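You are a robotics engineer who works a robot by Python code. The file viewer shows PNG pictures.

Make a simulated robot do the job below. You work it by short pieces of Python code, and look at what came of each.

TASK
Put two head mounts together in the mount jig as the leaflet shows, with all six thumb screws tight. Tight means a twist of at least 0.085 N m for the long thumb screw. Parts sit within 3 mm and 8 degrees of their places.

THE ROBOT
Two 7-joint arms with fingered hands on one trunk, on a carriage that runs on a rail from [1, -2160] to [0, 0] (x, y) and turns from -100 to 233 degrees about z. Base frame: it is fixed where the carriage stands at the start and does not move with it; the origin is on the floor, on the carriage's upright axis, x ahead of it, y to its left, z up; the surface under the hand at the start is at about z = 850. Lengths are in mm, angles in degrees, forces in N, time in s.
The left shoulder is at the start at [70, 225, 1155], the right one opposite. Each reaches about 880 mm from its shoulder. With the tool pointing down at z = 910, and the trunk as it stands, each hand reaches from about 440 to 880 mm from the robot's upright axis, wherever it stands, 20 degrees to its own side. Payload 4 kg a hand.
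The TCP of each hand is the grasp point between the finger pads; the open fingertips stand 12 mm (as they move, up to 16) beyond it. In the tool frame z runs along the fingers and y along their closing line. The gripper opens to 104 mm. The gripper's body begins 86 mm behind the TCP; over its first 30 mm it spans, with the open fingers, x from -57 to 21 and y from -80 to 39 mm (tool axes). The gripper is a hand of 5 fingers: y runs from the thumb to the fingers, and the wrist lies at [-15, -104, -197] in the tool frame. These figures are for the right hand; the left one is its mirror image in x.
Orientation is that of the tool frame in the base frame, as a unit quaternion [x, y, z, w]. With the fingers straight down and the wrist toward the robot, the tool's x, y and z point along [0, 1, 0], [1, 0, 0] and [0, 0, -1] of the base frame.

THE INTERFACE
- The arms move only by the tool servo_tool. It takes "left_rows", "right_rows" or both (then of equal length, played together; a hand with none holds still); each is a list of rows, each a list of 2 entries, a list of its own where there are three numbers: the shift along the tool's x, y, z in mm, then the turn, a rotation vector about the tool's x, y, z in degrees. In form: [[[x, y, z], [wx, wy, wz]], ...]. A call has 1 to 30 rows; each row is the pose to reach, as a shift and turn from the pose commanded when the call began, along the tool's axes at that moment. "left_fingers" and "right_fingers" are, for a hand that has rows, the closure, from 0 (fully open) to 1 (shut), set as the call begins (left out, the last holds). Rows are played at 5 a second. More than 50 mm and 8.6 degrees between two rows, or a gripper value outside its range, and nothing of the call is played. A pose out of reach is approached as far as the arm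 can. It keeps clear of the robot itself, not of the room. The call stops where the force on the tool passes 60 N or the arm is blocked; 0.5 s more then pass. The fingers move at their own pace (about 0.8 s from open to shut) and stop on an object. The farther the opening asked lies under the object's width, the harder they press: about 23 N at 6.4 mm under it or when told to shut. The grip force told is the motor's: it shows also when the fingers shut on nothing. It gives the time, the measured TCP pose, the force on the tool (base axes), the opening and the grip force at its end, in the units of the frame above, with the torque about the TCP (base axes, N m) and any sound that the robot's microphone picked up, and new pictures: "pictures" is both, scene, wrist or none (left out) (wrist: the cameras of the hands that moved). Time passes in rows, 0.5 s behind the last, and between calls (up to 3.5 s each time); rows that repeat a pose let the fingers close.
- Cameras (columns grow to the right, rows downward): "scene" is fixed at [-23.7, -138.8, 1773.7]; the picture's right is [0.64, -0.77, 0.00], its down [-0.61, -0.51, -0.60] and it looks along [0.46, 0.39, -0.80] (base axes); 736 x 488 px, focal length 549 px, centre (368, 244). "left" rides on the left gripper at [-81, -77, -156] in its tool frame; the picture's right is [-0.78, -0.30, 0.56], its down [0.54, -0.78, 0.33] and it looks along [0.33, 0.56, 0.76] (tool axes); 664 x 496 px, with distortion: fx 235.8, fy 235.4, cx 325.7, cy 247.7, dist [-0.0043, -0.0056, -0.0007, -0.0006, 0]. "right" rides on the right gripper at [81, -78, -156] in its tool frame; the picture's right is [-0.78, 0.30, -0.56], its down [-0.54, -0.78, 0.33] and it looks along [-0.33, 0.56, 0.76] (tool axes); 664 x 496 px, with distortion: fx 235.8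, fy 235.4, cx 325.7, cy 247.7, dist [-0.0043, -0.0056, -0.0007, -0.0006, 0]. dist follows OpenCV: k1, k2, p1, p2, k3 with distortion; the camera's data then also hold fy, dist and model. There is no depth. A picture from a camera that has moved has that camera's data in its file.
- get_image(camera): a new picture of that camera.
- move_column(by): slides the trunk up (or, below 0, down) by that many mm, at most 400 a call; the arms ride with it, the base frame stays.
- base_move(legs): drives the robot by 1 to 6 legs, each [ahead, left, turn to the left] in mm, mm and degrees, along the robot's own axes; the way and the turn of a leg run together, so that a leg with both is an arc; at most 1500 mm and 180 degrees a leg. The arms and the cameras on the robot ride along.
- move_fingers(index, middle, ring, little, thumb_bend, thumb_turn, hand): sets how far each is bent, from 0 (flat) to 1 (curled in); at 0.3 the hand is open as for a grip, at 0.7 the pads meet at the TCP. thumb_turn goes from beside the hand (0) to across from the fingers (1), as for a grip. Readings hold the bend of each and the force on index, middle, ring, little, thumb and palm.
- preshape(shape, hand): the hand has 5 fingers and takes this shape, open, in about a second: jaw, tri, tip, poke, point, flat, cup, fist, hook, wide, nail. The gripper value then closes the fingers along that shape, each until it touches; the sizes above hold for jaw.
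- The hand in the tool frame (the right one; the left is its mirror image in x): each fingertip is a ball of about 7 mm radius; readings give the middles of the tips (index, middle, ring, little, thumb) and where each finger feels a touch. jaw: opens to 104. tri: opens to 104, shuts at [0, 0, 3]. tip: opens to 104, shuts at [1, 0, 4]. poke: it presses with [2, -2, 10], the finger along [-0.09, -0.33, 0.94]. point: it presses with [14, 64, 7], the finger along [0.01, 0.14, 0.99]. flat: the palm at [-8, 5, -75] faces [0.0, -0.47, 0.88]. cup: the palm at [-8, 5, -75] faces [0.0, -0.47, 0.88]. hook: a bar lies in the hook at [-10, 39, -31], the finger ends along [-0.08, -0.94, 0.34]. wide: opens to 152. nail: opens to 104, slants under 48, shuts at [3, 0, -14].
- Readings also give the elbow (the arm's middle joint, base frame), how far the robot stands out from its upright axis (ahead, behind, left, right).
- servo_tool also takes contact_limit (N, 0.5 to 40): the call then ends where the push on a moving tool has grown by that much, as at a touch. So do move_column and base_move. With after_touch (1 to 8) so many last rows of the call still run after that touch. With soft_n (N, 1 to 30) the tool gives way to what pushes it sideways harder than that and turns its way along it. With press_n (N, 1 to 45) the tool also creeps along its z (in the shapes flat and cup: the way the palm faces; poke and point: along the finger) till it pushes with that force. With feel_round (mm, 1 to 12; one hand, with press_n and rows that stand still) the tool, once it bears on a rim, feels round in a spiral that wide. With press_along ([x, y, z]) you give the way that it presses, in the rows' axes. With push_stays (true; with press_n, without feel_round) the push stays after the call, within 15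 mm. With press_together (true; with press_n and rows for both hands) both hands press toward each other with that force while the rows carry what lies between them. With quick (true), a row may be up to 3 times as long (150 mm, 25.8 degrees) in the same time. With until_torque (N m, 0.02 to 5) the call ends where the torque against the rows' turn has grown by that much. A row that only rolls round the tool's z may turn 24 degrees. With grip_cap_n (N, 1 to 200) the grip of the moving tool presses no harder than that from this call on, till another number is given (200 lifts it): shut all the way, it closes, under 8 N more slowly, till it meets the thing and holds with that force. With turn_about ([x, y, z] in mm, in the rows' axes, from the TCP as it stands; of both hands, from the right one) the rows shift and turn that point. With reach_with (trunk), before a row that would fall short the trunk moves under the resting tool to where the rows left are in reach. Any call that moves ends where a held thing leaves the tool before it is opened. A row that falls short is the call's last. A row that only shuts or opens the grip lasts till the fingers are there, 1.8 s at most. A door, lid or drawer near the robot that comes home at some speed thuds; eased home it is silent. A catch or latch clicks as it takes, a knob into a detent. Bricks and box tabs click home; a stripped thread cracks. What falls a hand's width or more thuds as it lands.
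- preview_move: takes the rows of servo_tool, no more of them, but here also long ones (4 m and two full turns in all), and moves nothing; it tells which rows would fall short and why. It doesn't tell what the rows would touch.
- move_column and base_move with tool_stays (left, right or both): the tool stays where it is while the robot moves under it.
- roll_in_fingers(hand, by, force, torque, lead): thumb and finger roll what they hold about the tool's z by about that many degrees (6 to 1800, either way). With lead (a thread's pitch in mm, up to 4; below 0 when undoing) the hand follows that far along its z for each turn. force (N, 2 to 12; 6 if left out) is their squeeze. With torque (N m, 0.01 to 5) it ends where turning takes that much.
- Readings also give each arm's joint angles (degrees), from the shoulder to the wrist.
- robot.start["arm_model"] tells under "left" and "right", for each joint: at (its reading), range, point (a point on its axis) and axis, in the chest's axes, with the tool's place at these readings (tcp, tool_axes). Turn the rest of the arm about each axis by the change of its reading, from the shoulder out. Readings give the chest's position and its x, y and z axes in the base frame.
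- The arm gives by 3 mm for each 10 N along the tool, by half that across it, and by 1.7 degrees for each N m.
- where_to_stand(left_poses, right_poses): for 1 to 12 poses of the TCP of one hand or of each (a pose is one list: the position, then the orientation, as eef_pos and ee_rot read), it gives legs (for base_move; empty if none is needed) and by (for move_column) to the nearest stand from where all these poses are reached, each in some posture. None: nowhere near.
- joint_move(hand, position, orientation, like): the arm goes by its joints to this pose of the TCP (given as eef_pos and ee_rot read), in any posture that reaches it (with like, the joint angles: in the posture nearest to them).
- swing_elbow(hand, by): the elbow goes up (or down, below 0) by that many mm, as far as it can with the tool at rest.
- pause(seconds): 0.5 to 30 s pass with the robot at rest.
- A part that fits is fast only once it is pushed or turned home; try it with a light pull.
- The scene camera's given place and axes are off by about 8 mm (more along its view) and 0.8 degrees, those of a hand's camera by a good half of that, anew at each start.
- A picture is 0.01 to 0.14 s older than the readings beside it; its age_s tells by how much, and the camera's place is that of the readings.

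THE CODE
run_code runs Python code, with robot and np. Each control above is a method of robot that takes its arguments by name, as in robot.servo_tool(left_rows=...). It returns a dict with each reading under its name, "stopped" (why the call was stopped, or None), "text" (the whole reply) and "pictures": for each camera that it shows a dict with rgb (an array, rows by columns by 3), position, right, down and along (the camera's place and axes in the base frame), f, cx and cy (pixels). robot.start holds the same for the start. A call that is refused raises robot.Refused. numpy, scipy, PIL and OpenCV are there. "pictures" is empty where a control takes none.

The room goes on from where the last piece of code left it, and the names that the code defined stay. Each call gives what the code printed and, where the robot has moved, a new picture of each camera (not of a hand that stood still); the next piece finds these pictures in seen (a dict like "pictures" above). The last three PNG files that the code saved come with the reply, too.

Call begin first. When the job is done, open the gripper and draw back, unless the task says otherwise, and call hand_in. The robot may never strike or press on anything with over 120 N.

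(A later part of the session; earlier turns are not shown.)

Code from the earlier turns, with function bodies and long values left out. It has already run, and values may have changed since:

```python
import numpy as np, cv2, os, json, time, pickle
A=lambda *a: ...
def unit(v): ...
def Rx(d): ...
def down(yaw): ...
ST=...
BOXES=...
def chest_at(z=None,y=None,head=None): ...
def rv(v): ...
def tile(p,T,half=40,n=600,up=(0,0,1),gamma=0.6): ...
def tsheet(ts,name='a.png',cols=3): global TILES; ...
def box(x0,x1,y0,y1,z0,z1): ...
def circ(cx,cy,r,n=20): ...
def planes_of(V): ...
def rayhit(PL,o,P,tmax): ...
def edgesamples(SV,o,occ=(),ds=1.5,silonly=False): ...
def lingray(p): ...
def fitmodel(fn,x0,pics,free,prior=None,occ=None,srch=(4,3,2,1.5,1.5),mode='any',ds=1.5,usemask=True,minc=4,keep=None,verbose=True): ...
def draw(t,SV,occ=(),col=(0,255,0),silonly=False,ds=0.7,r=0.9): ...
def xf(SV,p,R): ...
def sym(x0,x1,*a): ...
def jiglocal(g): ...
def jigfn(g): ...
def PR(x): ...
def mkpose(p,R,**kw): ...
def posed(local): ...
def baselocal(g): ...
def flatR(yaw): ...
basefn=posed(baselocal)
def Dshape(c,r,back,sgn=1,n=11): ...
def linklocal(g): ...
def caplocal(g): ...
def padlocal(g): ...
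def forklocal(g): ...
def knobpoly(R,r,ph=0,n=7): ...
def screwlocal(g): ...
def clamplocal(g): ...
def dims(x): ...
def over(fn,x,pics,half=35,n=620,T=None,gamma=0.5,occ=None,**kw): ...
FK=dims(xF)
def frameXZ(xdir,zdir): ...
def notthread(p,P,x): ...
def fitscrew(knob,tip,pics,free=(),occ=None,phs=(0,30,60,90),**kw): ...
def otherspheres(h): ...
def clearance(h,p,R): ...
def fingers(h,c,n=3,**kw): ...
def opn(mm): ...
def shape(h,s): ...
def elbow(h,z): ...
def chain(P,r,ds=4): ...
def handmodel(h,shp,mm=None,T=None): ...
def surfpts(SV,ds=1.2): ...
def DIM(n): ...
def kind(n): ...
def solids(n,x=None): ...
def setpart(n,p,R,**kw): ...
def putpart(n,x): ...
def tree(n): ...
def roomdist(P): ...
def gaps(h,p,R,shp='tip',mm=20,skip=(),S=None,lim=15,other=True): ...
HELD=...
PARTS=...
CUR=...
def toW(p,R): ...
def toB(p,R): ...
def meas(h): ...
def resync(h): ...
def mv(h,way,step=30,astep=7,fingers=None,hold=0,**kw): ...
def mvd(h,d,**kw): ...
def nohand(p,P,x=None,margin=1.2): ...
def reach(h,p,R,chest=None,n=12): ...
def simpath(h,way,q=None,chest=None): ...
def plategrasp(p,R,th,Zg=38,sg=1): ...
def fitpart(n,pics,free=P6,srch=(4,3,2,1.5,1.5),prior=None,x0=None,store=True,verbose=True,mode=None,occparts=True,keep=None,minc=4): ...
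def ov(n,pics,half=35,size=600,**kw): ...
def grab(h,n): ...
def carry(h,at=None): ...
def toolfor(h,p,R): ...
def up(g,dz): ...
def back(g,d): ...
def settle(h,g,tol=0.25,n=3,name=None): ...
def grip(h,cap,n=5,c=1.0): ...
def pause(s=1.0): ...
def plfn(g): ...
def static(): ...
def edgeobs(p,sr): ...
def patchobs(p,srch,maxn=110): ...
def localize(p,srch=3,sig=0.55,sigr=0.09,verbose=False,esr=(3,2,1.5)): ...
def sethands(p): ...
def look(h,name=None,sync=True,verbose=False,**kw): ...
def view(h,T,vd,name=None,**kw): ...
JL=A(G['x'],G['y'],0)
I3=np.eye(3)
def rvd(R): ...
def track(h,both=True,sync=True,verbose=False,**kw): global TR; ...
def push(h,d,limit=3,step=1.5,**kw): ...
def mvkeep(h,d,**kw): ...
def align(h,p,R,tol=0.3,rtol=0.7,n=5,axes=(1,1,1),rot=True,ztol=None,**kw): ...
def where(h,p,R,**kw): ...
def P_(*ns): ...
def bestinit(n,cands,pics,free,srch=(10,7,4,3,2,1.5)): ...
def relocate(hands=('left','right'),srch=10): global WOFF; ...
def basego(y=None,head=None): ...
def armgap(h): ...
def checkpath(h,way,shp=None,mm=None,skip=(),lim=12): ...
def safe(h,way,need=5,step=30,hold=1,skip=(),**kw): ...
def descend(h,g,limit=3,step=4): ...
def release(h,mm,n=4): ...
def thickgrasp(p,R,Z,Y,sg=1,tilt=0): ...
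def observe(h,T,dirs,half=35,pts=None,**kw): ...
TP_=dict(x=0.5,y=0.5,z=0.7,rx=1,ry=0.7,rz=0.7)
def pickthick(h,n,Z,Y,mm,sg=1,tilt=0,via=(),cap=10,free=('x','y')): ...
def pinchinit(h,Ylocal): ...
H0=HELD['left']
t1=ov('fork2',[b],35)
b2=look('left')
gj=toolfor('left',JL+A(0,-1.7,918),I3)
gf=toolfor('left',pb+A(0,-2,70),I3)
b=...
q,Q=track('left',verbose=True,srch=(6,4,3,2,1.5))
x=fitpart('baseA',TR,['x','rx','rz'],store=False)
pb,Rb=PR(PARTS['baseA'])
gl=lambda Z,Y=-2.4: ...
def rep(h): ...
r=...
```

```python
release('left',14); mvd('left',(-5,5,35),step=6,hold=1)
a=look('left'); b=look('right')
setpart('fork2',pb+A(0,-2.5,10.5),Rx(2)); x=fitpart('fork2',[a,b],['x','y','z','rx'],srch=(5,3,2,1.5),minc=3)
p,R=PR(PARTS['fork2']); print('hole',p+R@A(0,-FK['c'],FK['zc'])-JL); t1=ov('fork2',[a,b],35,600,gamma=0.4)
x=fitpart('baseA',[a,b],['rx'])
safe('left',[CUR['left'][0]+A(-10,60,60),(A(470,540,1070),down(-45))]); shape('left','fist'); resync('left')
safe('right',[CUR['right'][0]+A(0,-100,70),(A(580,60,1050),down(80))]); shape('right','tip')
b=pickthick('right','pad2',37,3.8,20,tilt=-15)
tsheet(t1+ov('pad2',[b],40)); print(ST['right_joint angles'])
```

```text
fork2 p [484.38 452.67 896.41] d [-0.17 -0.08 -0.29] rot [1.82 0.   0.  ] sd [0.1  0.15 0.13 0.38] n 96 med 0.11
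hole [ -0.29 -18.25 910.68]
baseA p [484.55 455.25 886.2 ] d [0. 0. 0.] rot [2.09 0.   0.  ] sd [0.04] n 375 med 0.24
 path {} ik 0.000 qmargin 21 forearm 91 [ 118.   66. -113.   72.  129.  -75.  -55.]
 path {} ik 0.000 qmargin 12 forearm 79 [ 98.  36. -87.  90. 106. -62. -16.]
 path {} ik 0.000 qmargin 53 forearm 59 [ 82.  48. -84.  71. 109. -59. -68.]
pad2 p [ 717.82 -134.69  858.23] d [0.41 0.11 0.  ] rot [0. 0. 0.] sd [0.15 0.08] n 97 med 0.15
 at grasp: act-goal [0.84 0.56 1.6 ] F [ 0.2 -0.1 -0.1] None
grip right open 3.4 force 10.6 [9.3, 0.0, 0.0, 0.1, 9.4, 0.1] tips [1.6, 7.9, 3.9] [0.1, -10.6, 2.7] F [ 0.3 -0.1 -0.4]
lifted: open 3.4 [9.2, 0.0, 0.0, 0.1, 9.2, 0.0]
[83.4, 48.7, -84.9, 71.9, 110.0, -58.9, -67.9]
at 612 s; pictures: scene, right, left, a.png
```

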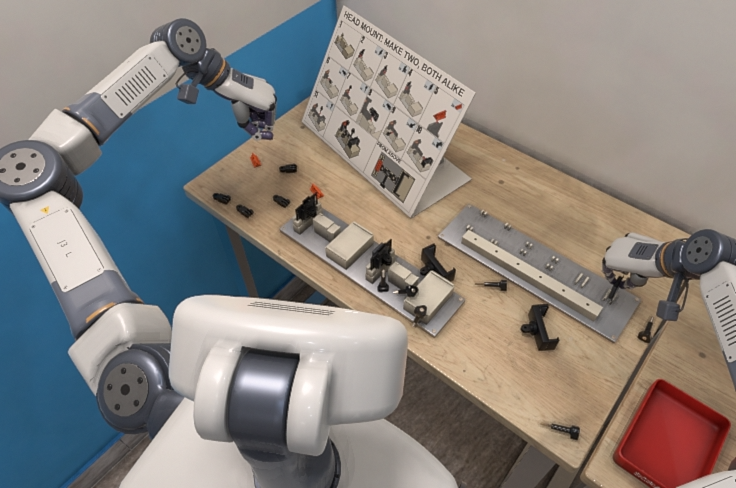

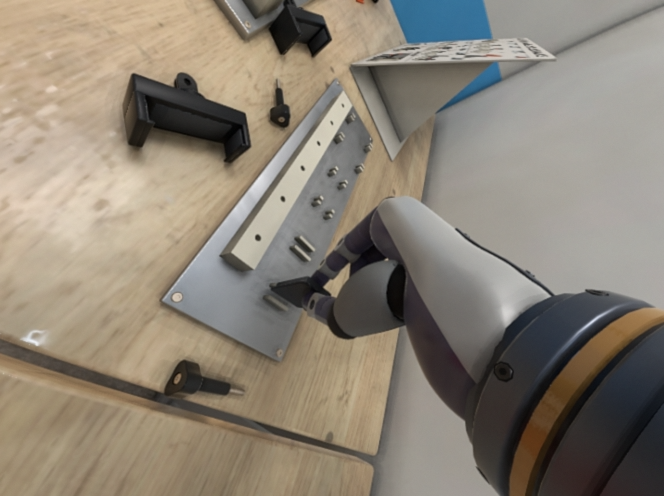

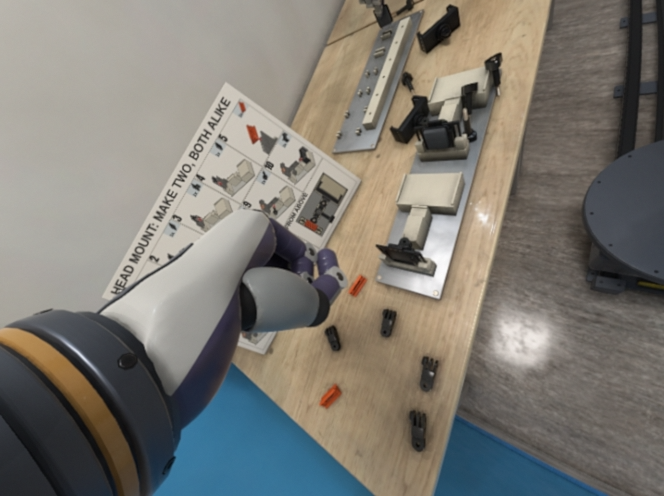

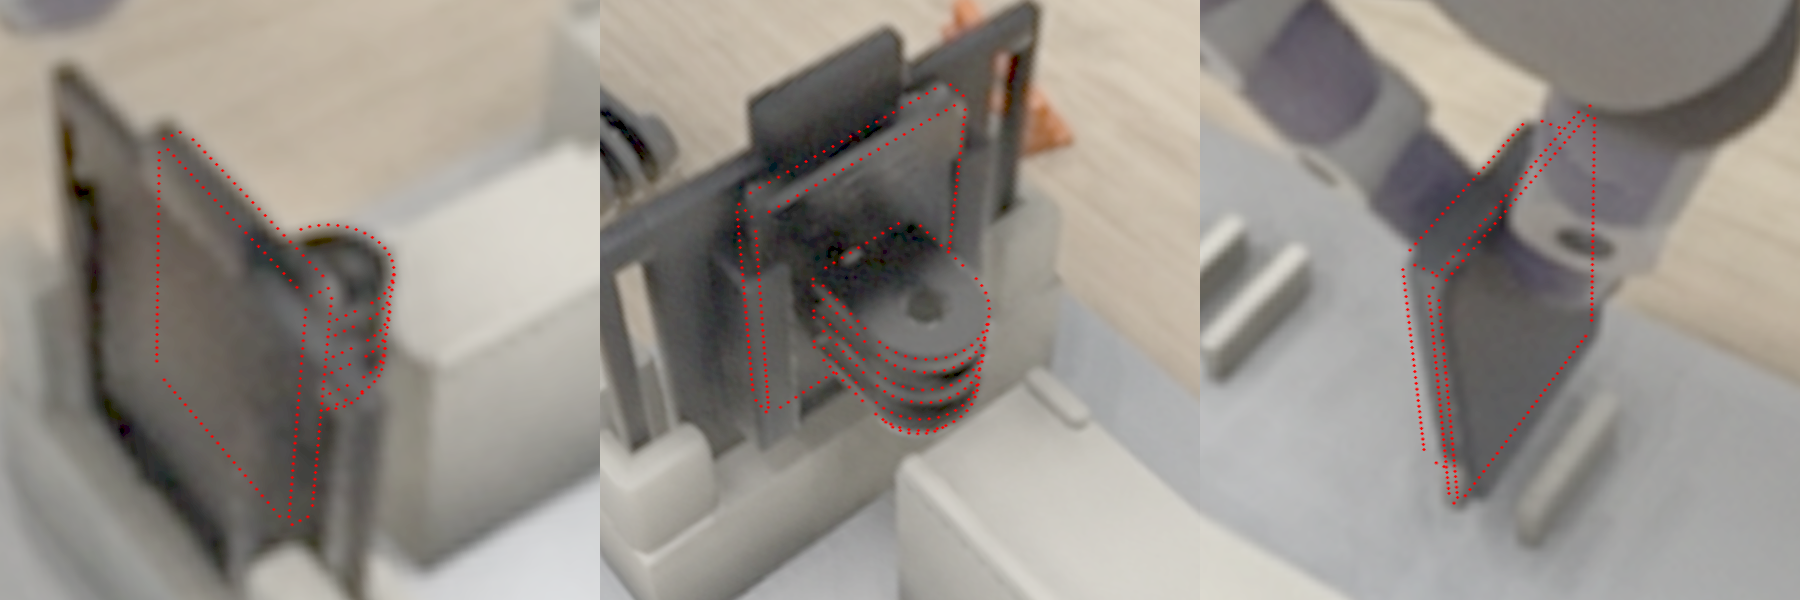

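```python
safe('right',[up(CUR['right'],70),(A(580,-10,1050),CUR['right'][1])]); carry('right')
safe('left',[(A(510,370,1100),down(-55))])
basego(head=30); carry('right'); print(ST['left_elbow'],ST['left_joint angles'])
pb,Rb=PR(PARTS['baseA']); gp=toolfor('right',pb+A(0,2,70),I3)
safe('left',[(A(440,600,1060),down(-35))])
safe('right',[(A(510,350,1040),gp[1]),up(gp,20),gp]); carry('right'); print(ST['right_joint angles'])
b=observe('left',pb+A(0,3,58),[(0.7,0.6,0.6),(0.2,1,0.5),(-0.6,0.7,0.5)],half=45,pts=[pb+A(0,4,z) for z in(42,70,85)],spread=0.12)
q,Q=track('right',verbose=True,srch=(6,4,3,2,1.5)); print(q-pb,rvd(Q))
x=fitpart('baseA',TR,['x','rx','rz'],store=False)
tsheet([draw(t,basefn(x),col=(0,255,0),ds=1.5) for t in ov('pad2',TR,55,700,T=pb+A(0,0,58),gamma=0.4)])
```

```text
path {} ik 0.001 qmargin 42 forearm 59 [ 99.  48. -86. 102. 100. -61. -30.]
 path {} ik 0.000 qmargin 31 forearm 127 [ 122.   54. -114.   84.  133.  -66.  -44.]
base [3.6, -2.3, 29.7] None
left nloc (110, 38) off [-1.16  0.88 -0.14] [-0.06 -0.02  0.04]
right nloc (38, 860) off [-0.08  0.74  0.42] [ 0.05 -0.11 -0.01]
WOFF [-0.27  0.32  0.  ] yaw 0.06 [3.6, -2.3, 29.7]
[-17.9, 551.8, 1266.1] [121.9, 54.1, -113.4, 84.7, 132.1, -66.6, -43.3]
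 path {} ik 0.000 qmargin 26 forearm 62 [ 109.   40. -111.   50.  138.  -73.  -61.]
 path {} ik 0.000 qmargin 20 forearm 152 [ 96.  -3. -95.  62.  80. -53.   5.]
[95.6, -2.9, -93.4, 61.2, 78.7, -53.6, 4.3]
no view None
no view None
view left res 2.68 err 0.6 nloc (110, 295) [0.04 0.04 0.05] q [ 77.  20. -76.  23. 140. -63. -90.]
  dir [-0.54  0.65  0.53] gaps {}
pad2 p [483.22 455.2  956.88] d [-2.13 -3.15  0.95] rot [-4.03  1.17 -2.62] sd [0.08 0.07 0.06 0.22 0.19 0.17] n 174 med 0.19
[-1.33 -0.05 70.68] [-4.24  1.03 -2.47]
baseA p [484.49 455.25 886.2 ] d [-0.06  0.    0.  ] rot [-0.04  0.    0.11] sd [0.02 0.04 0.06] n 387 med 0.20
at 626 s; pictures: scene, right, left, a.png
```

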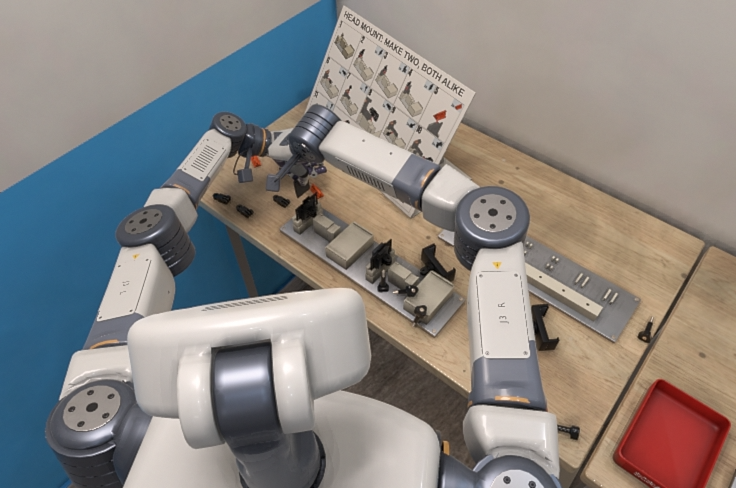

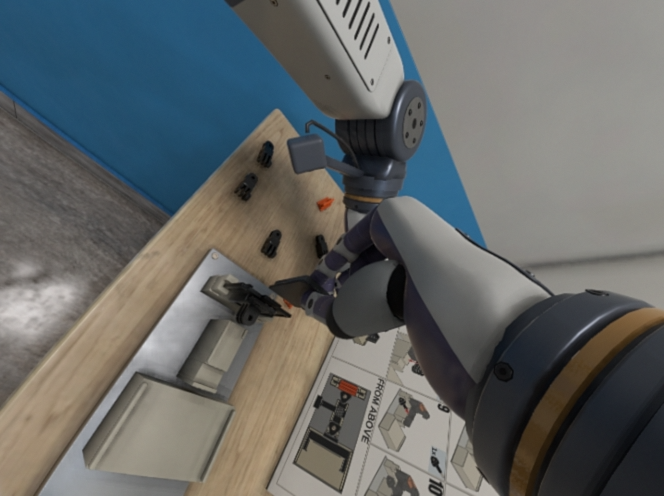

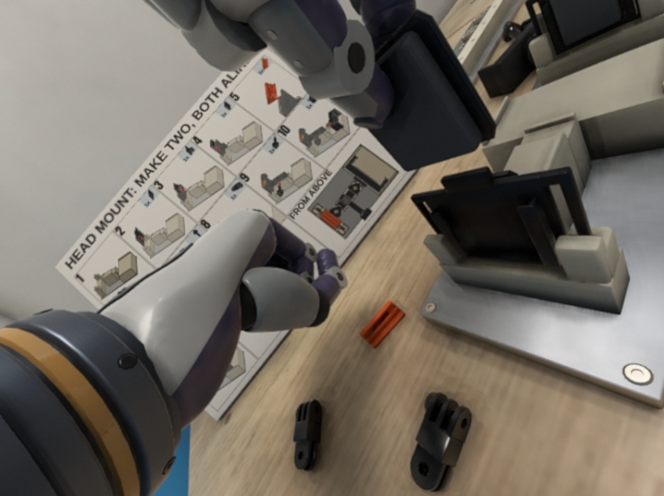

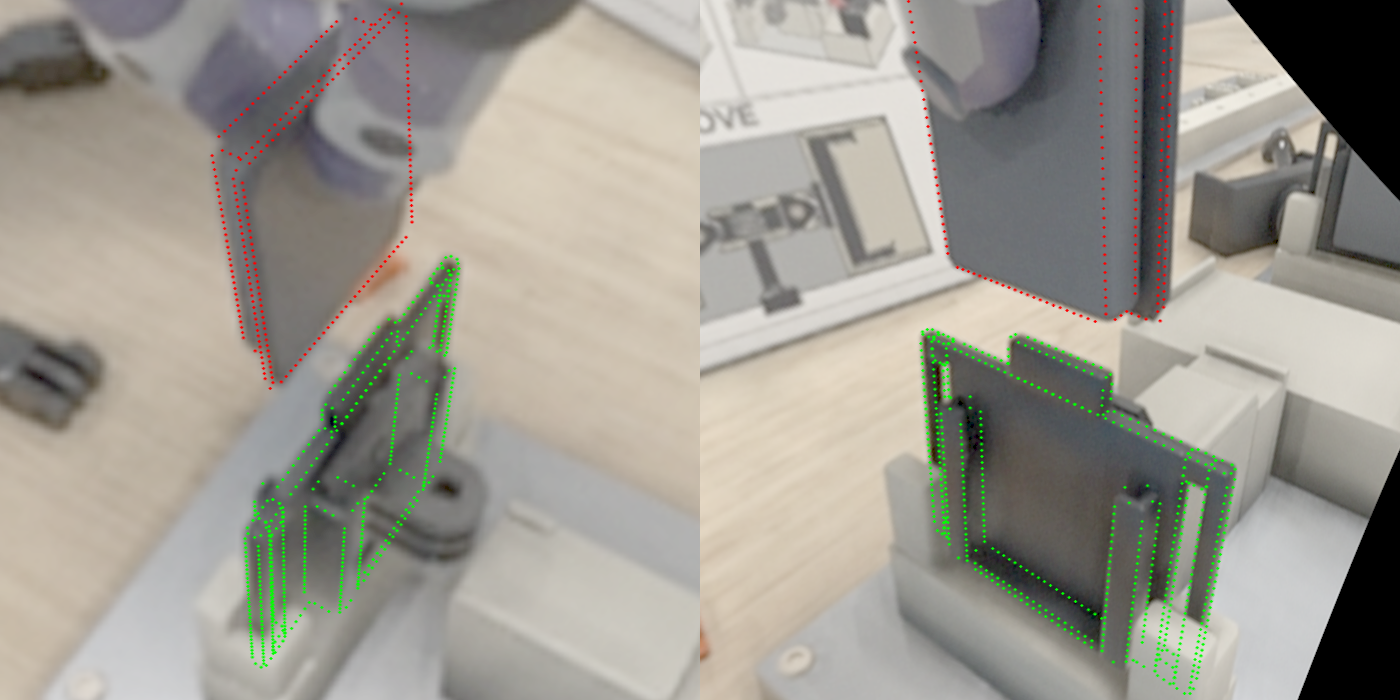

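```python
gl=lambda Z,Y=2.4: pb+Rb@A(0,Y,Z)
align('right',gl(60,3.0),Rb,ztol=(0.4,0.4,1.5),n=4)
mv('right',CUR['right'][0]-12*Rb[:,2],step=3,contact_limit=3)
align('right',gl(44,2.4),Rb,ztol=(0.35,0.35,1),prior=TP_,n=3)
r=push('right',-7*Rb[:,2],3,step=1); u=rep('right')
if not r['stopped']:
    r=push('right',-8*Rb[:,2],2.5,step=1); u=rep('right')
t1=ov('pad2',TR[1:],40,600,T=gl(40),gamma=0.4)
if u[2]<33:
    release('right',18); mvd('right',(-5,0,30),step=6,hold=1); a=look('right'); b=look('left',sync=False); setpart('pad2',gl(6.3,3.2),Rx(0.5)); t1+=[tile(p,gl(35),40,600,gamma=0.4) for p in(b,a)]
tsheet(t1)
```

```text
align 0 err [  1.61   0.91 -10.7 ] rot [ 6.68 -1.66  1.57] n 162 med 0.17 sd [0.09 0.07 0.05]
 align 4 err [-0.11 -0.21 -0.24] rot [-0.39  0.47  0.26] n 162 med 0.07 sd [0.06 0.06 0.07]
 align 0 err [ 0.13  0.08 -5.98] rot [-0.55  0.41  0.21] n 106 med 0.06 sd [0.07 0.09 0.18]
 align 2 err [0.16 0.07 0.63] rot [-0.12  0.45  0.14] n 84 med 0.08 sd [0.09 0.12 0.33]
 push moved [-0.59  2.03 -6.73] F [-0.1  0.5 -0.9] T [ 0.01 -0.02  0.04] stop None open 3.6
  rel [ 0.1   2.33 36.1 ] [ 0.25 -0.41 -0.32] n 66
 push moved [-0.59  2.3  -8.2 ] F [ 0.2  0.7 -0.1] T [-0.02 -0.04 -0.01] stop None open 3.5
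  rel [-0.11  2.57 28.37] [ 0.22 -0.25 -0.36] n 54
at 639 s; pictures: scene, right, a.png
```

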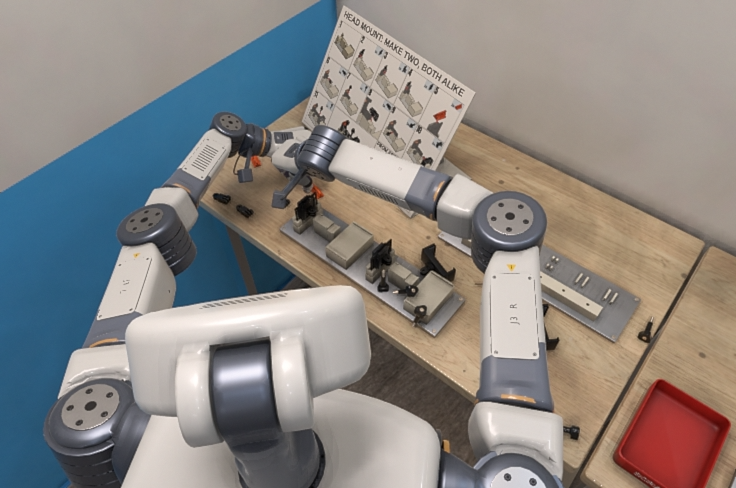

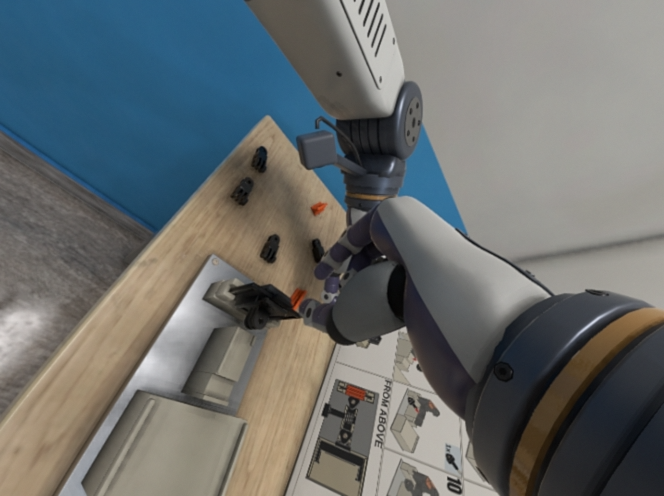

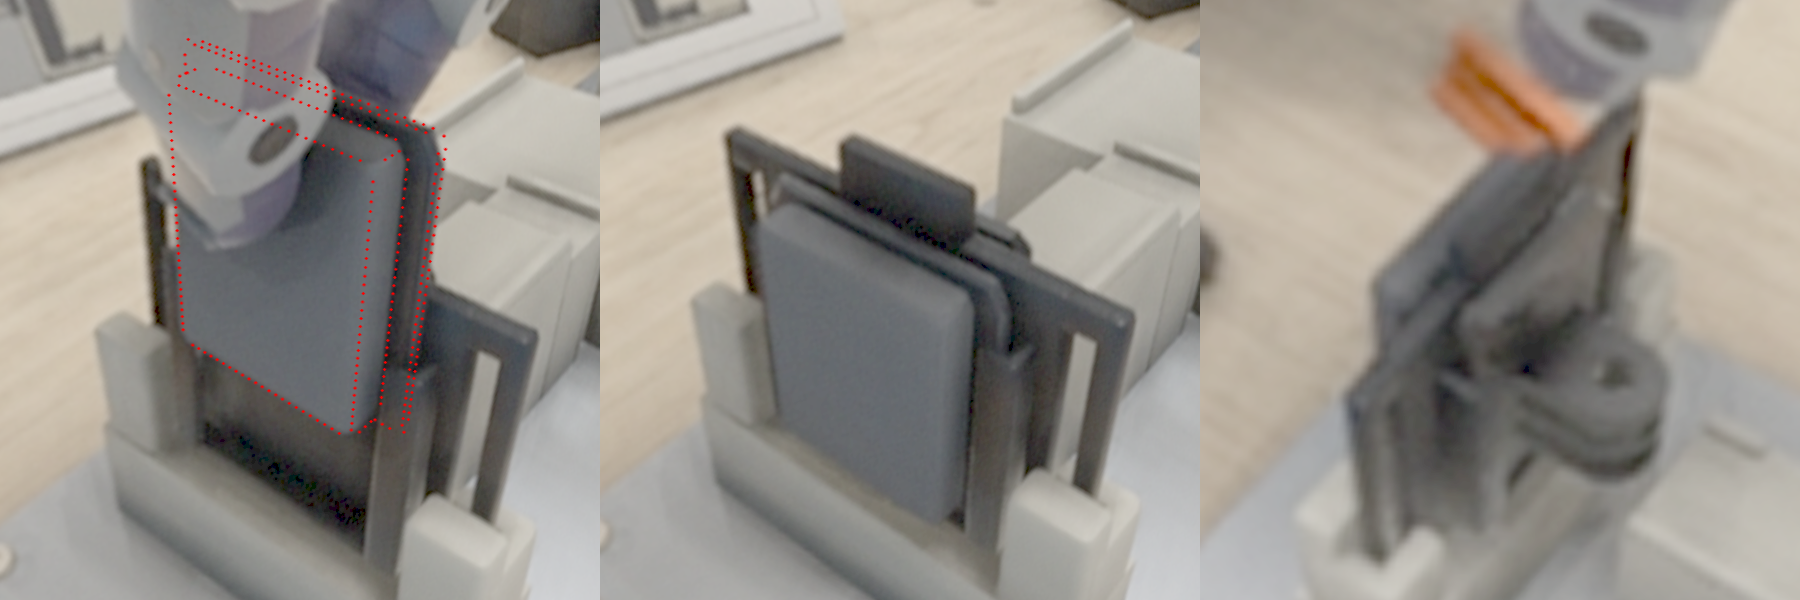

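```python
import os
print(sorted(os.listdir('/workdir'))[:200])
print({h:(np.round(CUR[h][0],1)) for h in CUR})
print(BOXES)
print({n:(np.round(PR(PARTS[n])[0],1)) for n in PARTS})
```

```text
['lib1.py', 'lib10.py', 'lib11.py', 'lib12.py', 'lib13.py', 'lib14.py', 'lib15.py', 'lib16.py', 'lib17.py', 'lib18.py', 'lib19.py', 'lib2.py', 'lib20.py', 'lib21.py', 'lib22.py', 'lib23.py', 'lib3.py', 'lib4.py', 'lib5.py', 'lib6.py', 'lib7.py', 'lib8.py', 'lib9.py', 'pics', 'runs', 'state.pkl']
{'left': array([588.8, 517.8, 901.8]), 'right': array([480.9, 459.5, 984.5])}
{'table': ([360, -2500, 0], [1000, 800, 890]), 'jig': ([415, 65, 850], [540, 490, 925]), 'rack': ([620, -195, 850], [760, 215, 915]), 'wallL': ([-2000, 785, 0], [2000, 900, 3000]), 'wallB': ([960, -3000, 0], [1100, 900, 3000]), 'jigR': ([400, 60, 850], [540, 260, 960]), 'leaf2': ([620, -900, 850], [900, -385, 1125]), 'tray': ([400, -450, 850], [670, -262, 910]), 'asmL': ([445, 435, 850], [525, 475, 950]), 'asmR': ([445, 235, 850], [525, 275, 950])}
{'baseA': array([484.6, 455.2, 886.2]), 'link1': array([494.5, 552.8, 857.7]), 'cap1': array([569.8, 511.4, 850. ]), 'clamp1': array([561.1, -51.6, 850. ]), 'pad1': array([485. , 259.2, 893.1]), 'fork1': array([485.3, 252.2, 896.6]), 'screw1': array([453.9, 225. , 905.5]), 'screw2': array([460.2, 189.6, 876.5]), 'screw3': array([431.5, 129. , 869.3]), 'baseB': array([485.2, 255.3, 886.2]), 'pad2': array([484.6, 458.2, 892.6]), 'fork2': array([484.4, 452.7, 896.4]), 'link2': array([421.6, 595.1, 857.6]), 'link3': array([415.2, 663.8, 857.6]), 'link4': array([578.8, 612. , 857.6]), 'cap2': array([551.5, 697.8, 850. ]), 'clamp2': array([552.1, 177.6, 850. ]), 'screw4': array([594.1,  77.1, 854.9]), 'screw5': array([ 421.2, -163.6,  854.5]), 'screw6': array([ 717., -215.,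  854.])}
at 639 s; pictures: none, as the robot has not moved
```

```python
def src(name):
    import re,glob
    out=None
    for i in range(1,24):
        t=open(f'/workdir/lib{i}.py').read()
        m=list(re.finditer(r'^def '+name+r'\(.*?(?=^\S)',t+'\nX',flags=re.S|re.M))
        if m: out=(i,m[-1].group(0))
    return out
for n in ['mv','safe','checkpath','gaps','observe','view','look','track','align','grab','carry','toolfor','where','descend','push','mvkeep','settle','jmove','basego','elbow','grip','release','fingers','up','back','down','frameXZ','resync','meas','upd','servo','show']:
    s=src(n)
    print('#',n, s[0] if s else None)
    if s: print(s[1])
```

```text
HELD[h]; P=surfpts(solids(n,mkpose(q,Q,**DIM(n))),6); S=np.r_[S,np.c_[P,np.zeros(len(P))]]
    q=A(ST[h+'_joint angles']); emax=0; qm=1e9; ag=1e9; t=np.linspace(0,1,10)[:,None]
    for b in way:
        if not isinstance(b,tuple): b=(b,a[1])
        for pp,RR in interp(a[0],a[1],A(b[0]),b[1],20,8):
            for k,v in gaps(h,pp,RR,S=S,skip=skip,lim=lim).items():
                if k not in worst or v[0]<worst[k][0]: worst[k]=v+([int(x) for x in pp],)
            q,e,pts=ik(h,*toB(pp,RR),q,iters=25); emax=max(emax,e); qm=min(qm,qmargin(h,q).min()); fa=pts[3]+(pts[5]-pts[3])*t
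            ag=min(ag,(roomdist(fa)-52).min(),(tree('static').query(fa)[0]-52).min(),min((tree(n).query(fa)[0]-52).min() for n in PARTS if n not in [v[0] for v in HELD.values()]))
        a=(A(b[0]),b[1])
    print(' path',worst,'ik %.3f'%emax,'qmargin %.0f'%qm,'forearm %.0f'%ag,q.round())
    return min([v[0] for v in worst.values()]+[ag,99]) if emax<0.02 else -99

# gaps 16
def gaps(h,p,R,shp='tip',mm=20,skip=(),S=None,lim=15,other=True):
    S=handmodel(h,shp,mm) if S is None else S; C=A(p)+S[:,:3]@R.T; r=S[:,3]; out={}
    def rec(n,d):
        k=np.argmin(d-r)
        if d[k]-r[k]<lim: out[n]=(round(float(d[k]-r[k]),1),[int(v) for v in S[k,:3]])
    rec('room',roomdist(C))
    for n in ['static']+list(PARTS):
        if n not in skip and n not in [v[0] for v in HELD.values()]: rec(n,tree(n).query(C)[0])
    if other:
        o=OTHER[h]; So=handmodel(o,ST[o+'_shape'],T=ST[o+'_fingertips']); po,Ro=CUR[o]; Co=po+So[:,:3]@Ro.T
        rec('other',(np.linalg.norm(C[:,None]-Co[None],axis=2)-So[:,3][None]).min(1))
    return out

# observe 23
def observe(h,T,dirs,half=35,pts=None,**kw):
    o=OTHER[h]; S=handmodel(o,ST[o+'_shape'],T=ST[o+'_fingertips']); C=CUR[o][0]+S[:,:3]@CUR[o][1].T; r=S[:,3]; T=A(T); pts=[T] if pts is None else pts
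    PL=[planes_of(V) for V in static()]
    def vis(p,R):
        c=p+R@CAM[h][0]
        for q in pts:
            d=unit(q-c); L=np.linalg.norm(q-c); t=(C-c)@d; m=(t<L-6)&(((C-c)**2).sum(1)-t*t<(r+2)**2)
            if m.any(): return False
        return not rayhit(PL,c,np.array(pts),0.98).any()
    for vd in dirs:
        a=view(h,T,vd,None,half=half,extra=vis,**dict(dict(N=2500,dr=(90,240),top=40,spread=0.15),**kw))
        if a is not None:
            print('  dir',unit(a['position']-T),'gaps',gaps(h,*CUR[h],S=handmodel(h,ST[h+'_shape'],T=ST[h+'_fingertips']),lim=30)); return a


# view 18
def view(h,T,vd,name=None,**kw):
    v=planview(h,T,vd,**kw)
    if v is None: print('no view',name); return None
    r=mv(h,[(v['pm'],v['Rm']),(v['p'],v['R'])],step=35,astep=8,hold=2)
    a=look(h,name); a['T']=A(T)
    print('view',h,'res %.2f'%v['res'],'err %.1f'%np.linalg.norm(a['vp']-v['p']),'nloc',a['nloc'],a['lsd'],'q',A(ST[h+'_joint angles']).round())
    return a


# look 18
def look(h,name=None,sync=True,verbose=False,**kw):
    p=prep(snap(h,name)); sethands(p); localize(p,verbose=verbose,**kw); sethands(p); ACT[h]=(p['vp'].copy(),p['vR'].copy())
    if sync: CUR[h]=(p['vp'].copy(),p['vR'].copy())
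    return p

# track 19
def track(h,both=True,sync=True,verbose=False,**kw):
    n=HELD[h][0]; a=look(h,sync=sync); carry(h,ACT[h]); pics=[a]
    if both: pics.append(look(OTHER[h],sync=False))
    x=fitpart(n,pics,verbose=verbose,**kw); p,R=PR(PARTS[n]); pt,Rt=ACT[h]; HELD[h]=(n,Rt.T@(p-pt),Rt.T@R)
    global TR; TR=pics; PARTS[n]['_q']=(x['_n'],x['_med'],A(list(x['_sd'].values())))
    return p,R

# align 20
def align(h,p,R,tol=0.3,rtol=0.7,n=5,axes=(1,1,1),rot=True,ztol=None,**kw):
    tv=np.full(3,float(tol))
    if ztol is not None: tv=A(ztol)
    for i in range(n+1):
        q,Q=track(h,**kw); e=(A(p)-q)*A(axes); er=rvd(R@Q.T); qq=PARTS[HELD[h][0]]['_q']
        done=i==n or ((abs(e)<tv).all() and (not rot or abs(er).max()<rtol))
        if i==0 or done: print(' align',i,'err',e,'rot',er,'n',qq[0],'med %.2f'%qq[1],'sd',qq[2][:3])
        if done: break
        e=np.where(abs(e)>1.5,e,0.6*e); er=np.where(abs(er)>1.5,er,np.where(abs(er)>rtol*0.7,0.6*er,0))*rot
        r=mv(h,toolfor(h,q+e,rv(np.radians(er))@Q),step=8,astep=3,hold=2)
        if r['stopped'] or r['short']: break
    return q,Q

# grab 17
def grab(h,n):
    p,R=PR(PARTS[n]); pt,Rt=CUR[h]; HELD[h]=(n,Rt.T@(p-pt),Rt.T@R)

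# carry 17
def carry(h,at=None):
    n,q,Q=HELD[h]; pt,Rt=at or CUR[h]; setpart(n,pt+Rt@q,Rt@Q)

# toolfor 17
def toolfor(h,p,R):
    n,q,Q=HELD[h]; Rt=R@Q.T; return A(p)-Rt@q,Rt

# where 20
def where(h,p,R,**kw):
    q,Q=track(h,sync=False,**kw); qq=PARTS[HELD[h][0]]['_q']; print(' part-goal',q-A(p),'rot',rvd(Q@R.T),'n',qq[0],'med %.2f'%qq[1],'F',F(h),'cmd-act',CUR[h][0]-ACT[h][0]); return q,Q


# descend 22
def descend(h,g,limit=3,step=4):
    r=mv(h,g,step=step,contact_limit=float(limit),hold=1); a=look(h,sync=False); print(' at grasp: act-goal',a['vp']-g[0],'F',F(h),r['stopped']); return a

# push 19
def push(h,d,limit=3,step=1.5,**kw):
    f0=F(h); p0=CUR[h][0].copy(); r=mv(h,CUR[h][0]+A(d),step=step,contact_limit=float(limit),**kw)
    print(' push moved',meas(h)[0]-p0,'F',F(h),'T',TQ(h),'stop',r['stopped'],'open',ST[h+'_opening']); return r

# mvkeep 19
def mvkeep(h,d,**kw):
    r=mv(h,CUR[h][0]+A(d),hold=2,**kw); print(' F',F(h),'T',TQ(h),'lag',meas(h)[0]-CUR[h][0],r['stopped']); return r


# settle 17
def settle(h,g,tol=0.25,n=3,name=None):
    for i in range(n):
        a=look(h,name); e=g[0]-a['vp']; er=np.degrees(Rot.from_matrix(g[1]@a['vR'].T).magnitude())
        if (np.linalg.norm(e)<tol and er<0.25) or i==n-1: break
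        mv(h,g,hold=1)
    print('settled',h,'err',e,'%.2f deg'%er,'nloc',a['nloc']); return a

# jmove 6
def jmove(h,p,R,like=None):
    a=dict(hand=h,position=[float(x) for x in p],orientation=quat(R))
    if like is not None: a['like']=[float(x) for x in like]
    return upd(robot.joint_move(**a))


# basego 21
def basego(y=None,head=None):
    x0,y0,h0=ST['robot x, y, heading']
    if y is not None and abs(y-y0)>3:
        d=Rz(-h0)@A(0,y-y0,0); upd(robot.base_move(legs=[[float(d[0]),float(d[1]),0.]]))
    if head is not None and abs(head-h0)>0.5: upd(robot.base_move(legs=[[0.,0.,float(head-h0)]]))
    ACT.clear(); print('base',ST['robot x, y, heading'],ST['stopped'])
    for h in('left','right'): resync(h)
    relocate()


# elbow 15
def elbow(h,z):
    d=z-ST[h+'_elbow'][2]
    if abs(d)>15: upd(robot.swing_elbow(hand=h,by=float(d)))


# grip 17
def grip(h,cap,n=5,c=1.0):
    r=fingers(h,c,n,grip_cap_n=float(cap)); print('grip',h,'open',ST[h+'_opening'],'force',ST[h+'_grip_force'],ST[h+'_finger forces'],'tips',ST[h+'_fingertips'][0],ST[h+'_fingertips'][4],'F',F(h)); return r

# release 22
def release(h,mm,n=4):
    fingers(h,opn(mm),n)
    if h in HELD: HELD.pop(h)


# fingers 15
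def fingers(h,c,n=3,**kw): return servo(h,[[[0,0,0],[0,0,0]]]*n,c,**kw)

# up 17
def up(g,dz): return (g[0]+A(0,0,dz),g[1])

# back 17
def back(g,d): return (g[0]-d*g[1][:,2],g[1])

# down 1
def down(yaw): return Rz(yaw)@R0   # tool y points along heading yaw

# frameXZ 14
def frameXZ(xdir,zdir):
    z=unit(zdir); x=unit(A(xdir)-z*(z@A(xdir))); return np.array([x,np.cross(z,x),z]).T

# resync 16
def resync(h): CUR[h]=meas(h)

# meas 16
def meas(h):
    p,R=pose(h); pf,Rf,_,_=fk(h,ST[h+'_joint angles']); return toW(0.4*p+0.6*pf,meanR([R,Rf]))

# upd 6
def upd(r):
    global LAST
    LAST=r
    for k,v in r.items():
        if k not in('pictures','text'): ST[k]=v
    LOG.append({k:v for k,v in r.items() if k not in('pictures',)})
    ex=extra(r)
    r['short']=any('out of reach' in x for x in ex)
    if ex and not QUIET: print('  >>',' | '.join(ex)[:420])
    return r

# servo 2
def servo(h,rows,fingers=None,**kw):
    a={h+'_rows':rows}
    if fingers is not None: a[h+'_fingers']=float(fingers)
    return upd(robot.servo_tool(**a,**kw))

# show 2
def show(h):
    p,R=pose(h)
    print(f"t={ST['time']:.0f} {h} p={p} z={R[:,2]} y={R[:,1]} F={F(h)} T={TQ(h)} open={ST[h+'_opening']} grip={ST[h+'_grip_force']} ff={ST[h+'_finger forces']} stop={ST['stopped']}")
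at 639 s; pictures: none, as the robot has not moved
```

View /workdir/runs/start0/p11.png

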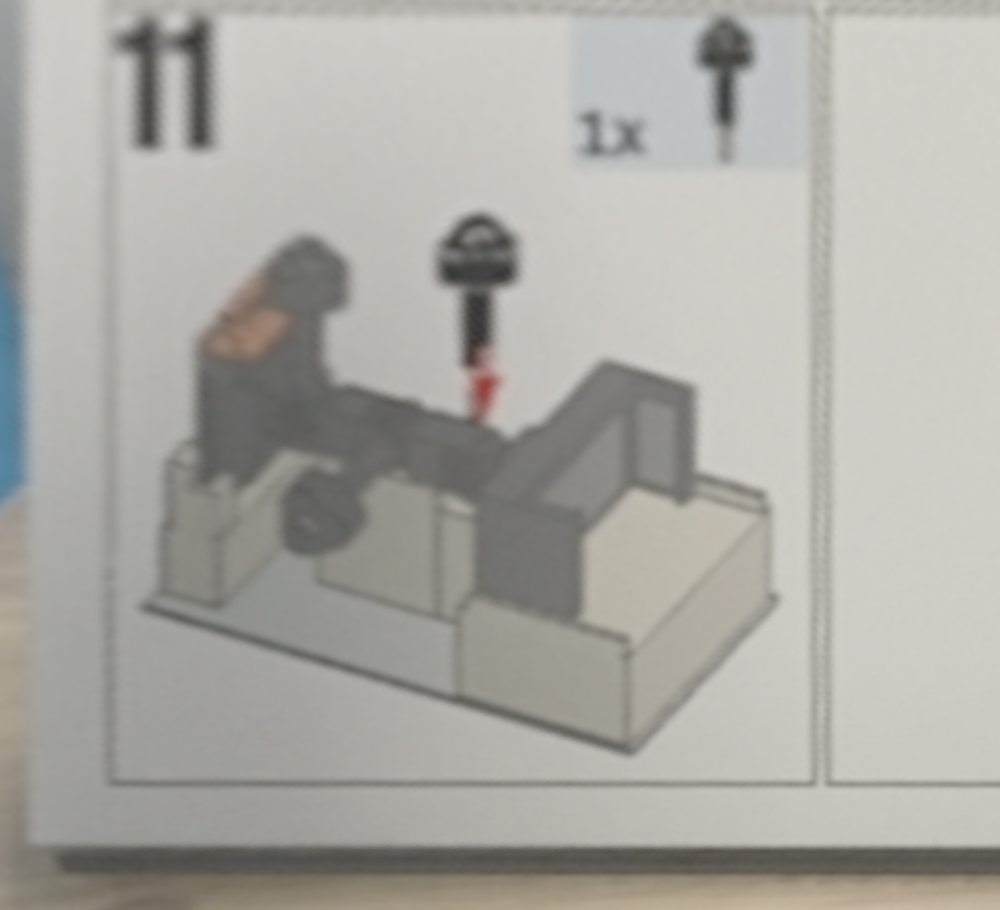

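View /workdir/runs/start0/fin.png

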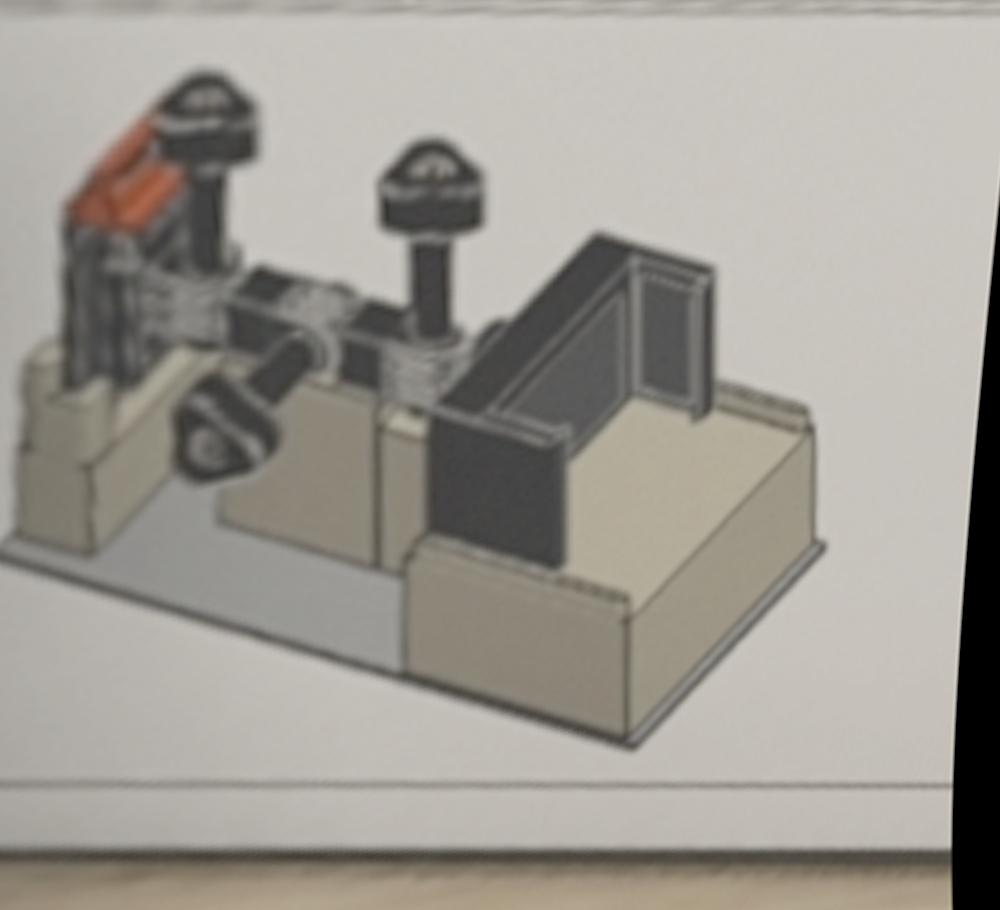

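View /workdir/runs/start0/p41.png

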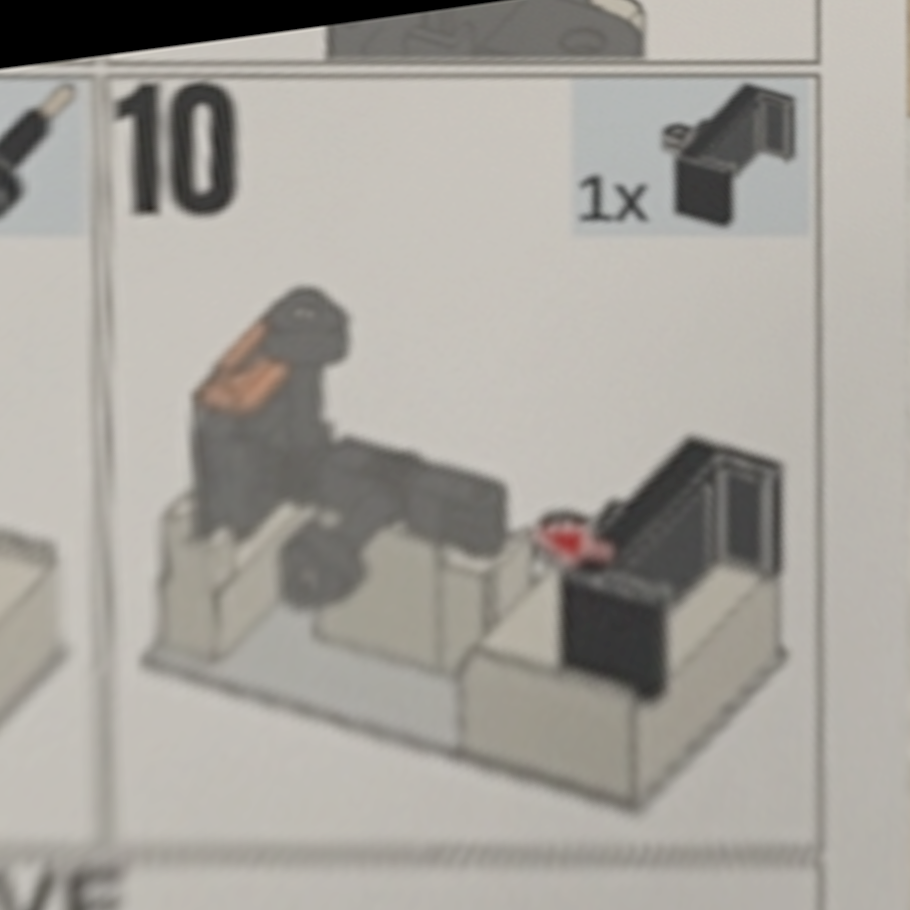

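View /workdir/runs/start0/p10.png

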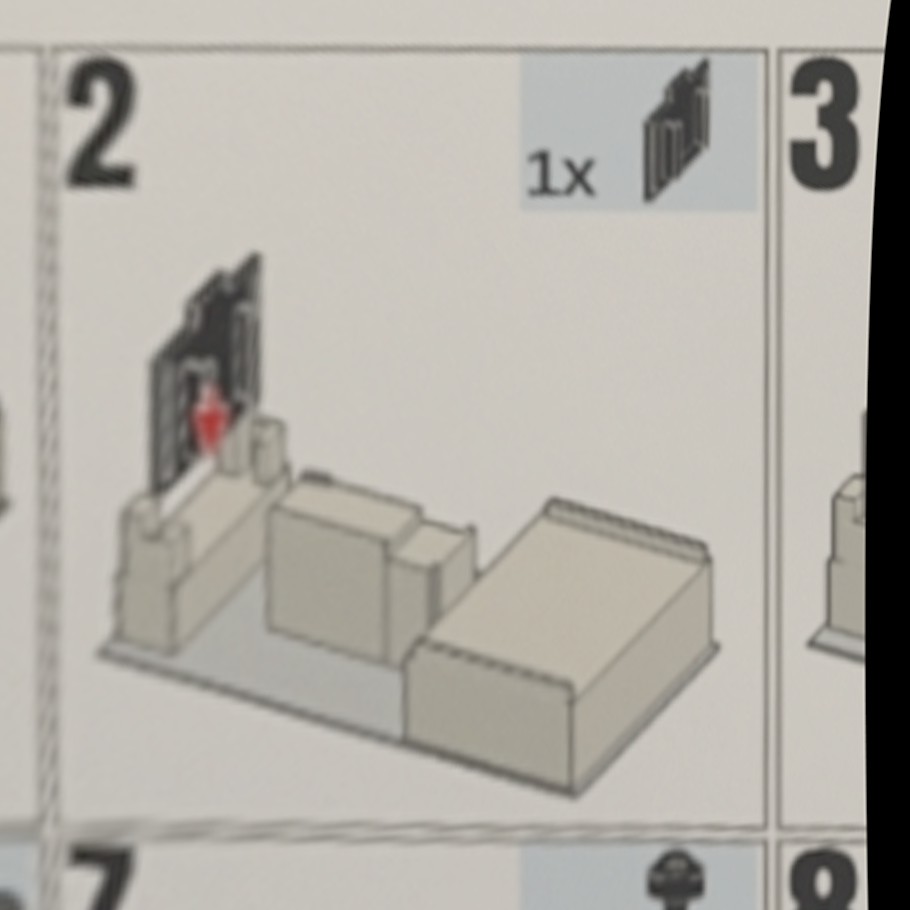

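View /workdir/runs/start0/p6.png

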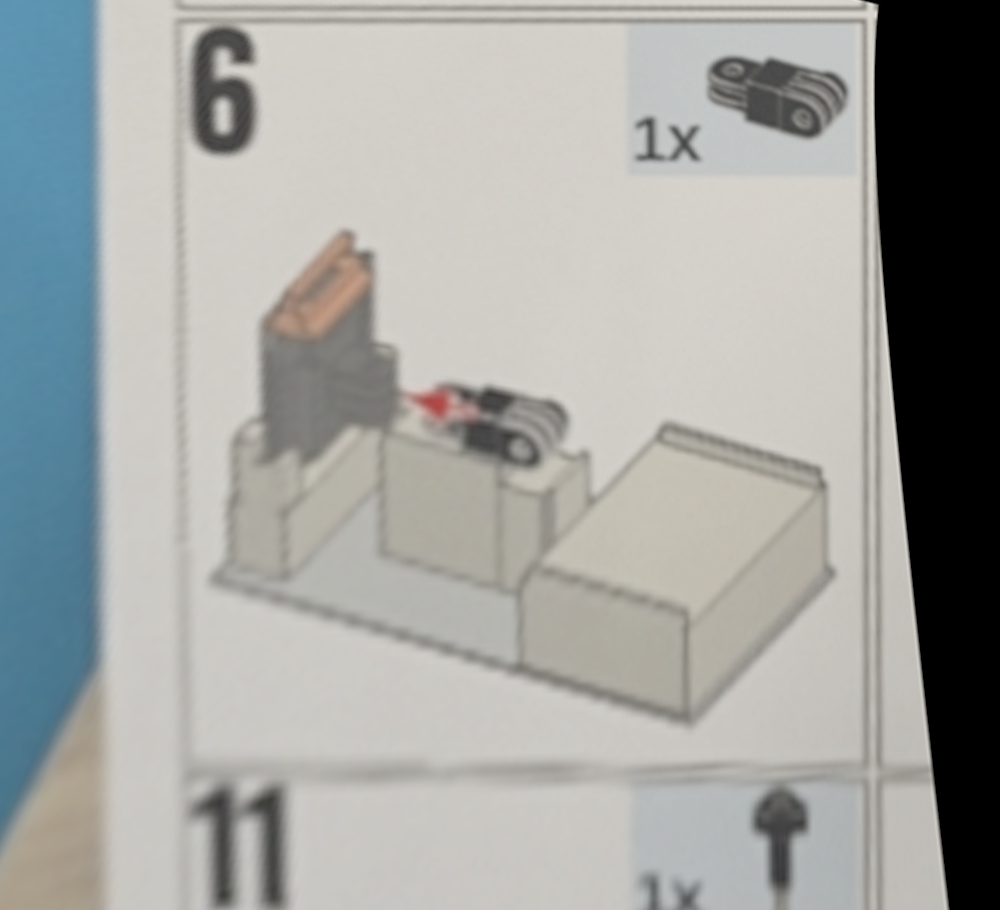

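```python
import glob
from PIL import Image
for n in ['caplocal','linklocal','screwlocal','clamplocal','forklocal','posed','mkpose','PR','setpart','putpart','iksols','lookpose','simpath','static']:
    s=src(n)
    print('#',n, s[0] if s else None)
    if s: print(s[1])
ims=[Image.open(f).resize((475,475)) for f in ['p10.png','p20.png','p30.png','p40.png','p21.png','p31.png','p42.png','p6.png']]
W=Image.new('RGB',(1900,950))
for i,im in enumerate(ims): W.paste(im,(475*(i%4),475*(i//4)))
W.save('a.png')
```

```text
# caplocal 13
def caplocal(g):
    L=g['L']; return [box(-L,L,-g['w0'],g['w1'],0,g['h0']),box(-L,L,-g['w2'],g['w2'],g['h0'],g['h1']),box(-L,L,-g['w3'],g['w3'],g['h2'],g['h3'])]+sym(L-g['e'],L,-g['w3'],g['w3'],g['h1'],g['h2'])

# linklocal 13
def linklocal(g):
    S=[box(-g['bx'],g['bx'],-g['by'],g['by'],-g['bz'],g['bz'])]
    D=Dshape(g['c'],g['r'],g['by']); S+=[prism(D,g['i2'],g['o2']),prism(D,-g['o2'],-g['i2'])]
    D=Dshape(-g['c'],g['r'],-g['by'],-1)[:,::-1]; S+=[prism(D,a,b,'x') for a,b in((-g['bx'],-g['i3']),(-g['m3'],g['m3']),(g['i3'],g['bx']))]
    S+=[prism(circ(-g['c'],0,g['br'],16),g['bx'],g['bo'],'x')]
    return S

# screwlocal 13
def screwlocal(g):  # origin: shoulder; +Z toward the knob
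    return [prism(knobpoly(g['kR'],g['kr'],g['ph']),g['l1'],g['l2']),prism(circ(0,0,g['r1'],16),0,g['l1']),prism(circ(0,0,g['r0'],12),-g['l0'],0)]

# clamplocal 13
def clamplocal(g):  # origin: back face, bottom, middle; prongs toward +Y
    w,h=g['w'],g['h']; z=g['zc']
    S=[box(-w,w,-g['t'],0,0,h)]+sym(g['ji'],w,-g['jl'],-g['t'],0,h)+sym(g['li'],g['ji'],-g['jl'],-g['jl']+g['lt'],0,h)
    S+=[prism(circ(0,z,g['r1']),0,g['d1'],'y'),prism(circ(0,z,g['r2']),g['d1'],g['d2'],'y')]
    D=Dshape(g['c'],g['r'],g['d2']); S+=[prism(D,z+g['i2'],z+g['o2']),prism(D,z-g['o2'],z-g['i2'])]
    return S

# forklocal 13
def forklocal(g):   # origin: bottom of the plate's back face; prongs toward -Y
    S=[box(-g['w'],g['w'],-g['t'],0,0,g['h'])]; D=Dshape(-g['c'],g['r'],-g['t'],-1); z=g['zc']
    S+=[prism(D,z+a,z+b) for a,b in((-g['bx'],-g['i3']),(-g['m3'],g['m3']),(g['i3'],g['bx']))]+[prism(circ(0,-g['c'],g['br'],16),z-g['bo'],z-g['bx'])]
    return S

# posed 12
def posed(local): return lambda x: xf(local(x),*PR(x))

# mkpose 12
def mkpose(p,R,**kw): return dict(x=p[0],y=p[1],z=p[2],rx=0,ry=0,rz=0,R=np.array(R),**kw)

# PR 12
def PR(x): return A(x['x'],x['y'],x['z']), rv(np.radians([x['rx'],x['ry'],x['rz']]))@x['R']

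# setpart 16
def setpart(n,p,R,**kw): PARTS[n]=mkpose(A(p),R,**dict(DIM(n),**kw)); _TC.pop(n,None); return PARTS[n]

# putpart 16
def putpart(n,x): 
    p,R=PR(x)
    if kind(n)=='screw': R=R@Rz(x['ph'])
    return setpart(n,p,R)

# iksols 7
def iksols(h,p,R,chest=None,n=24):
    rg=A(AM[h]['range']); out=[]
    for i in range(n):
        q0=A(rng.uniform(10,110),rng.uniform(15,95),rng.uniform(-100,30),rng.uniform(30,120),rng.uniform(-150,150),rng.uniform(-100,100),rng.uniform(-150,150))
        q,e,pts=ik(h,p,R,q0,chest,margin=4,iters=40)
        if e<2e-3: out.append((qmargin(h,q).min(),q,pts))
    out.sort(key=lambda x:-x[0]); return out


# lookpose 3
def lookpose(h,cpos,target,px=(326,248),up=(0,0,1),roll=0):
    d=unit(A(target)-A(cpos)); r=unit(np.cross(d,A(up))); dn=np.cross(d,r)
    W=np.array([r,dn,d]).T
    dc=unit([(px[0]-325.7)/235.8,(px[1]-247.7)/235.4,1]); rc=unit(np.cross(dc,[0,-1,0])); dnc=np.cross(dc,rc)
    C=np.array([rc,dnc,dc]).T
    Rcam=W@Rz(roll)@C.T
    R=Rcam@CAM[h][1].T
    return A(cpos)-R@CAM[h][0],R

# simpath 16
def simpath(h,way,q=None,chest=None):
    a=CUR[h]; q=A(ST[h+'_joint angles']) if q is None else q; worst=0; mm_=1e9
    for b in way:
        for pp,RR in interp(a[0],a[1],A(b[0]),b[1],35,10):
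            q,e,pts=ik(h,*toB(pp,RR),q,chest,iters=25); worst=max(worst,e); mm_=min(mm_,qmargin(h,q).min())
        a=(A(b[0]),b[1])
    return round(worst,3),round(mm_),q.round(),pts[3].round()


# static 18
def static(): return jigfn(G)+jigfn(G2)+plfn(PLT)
at 639 s; pictures: a.png
```

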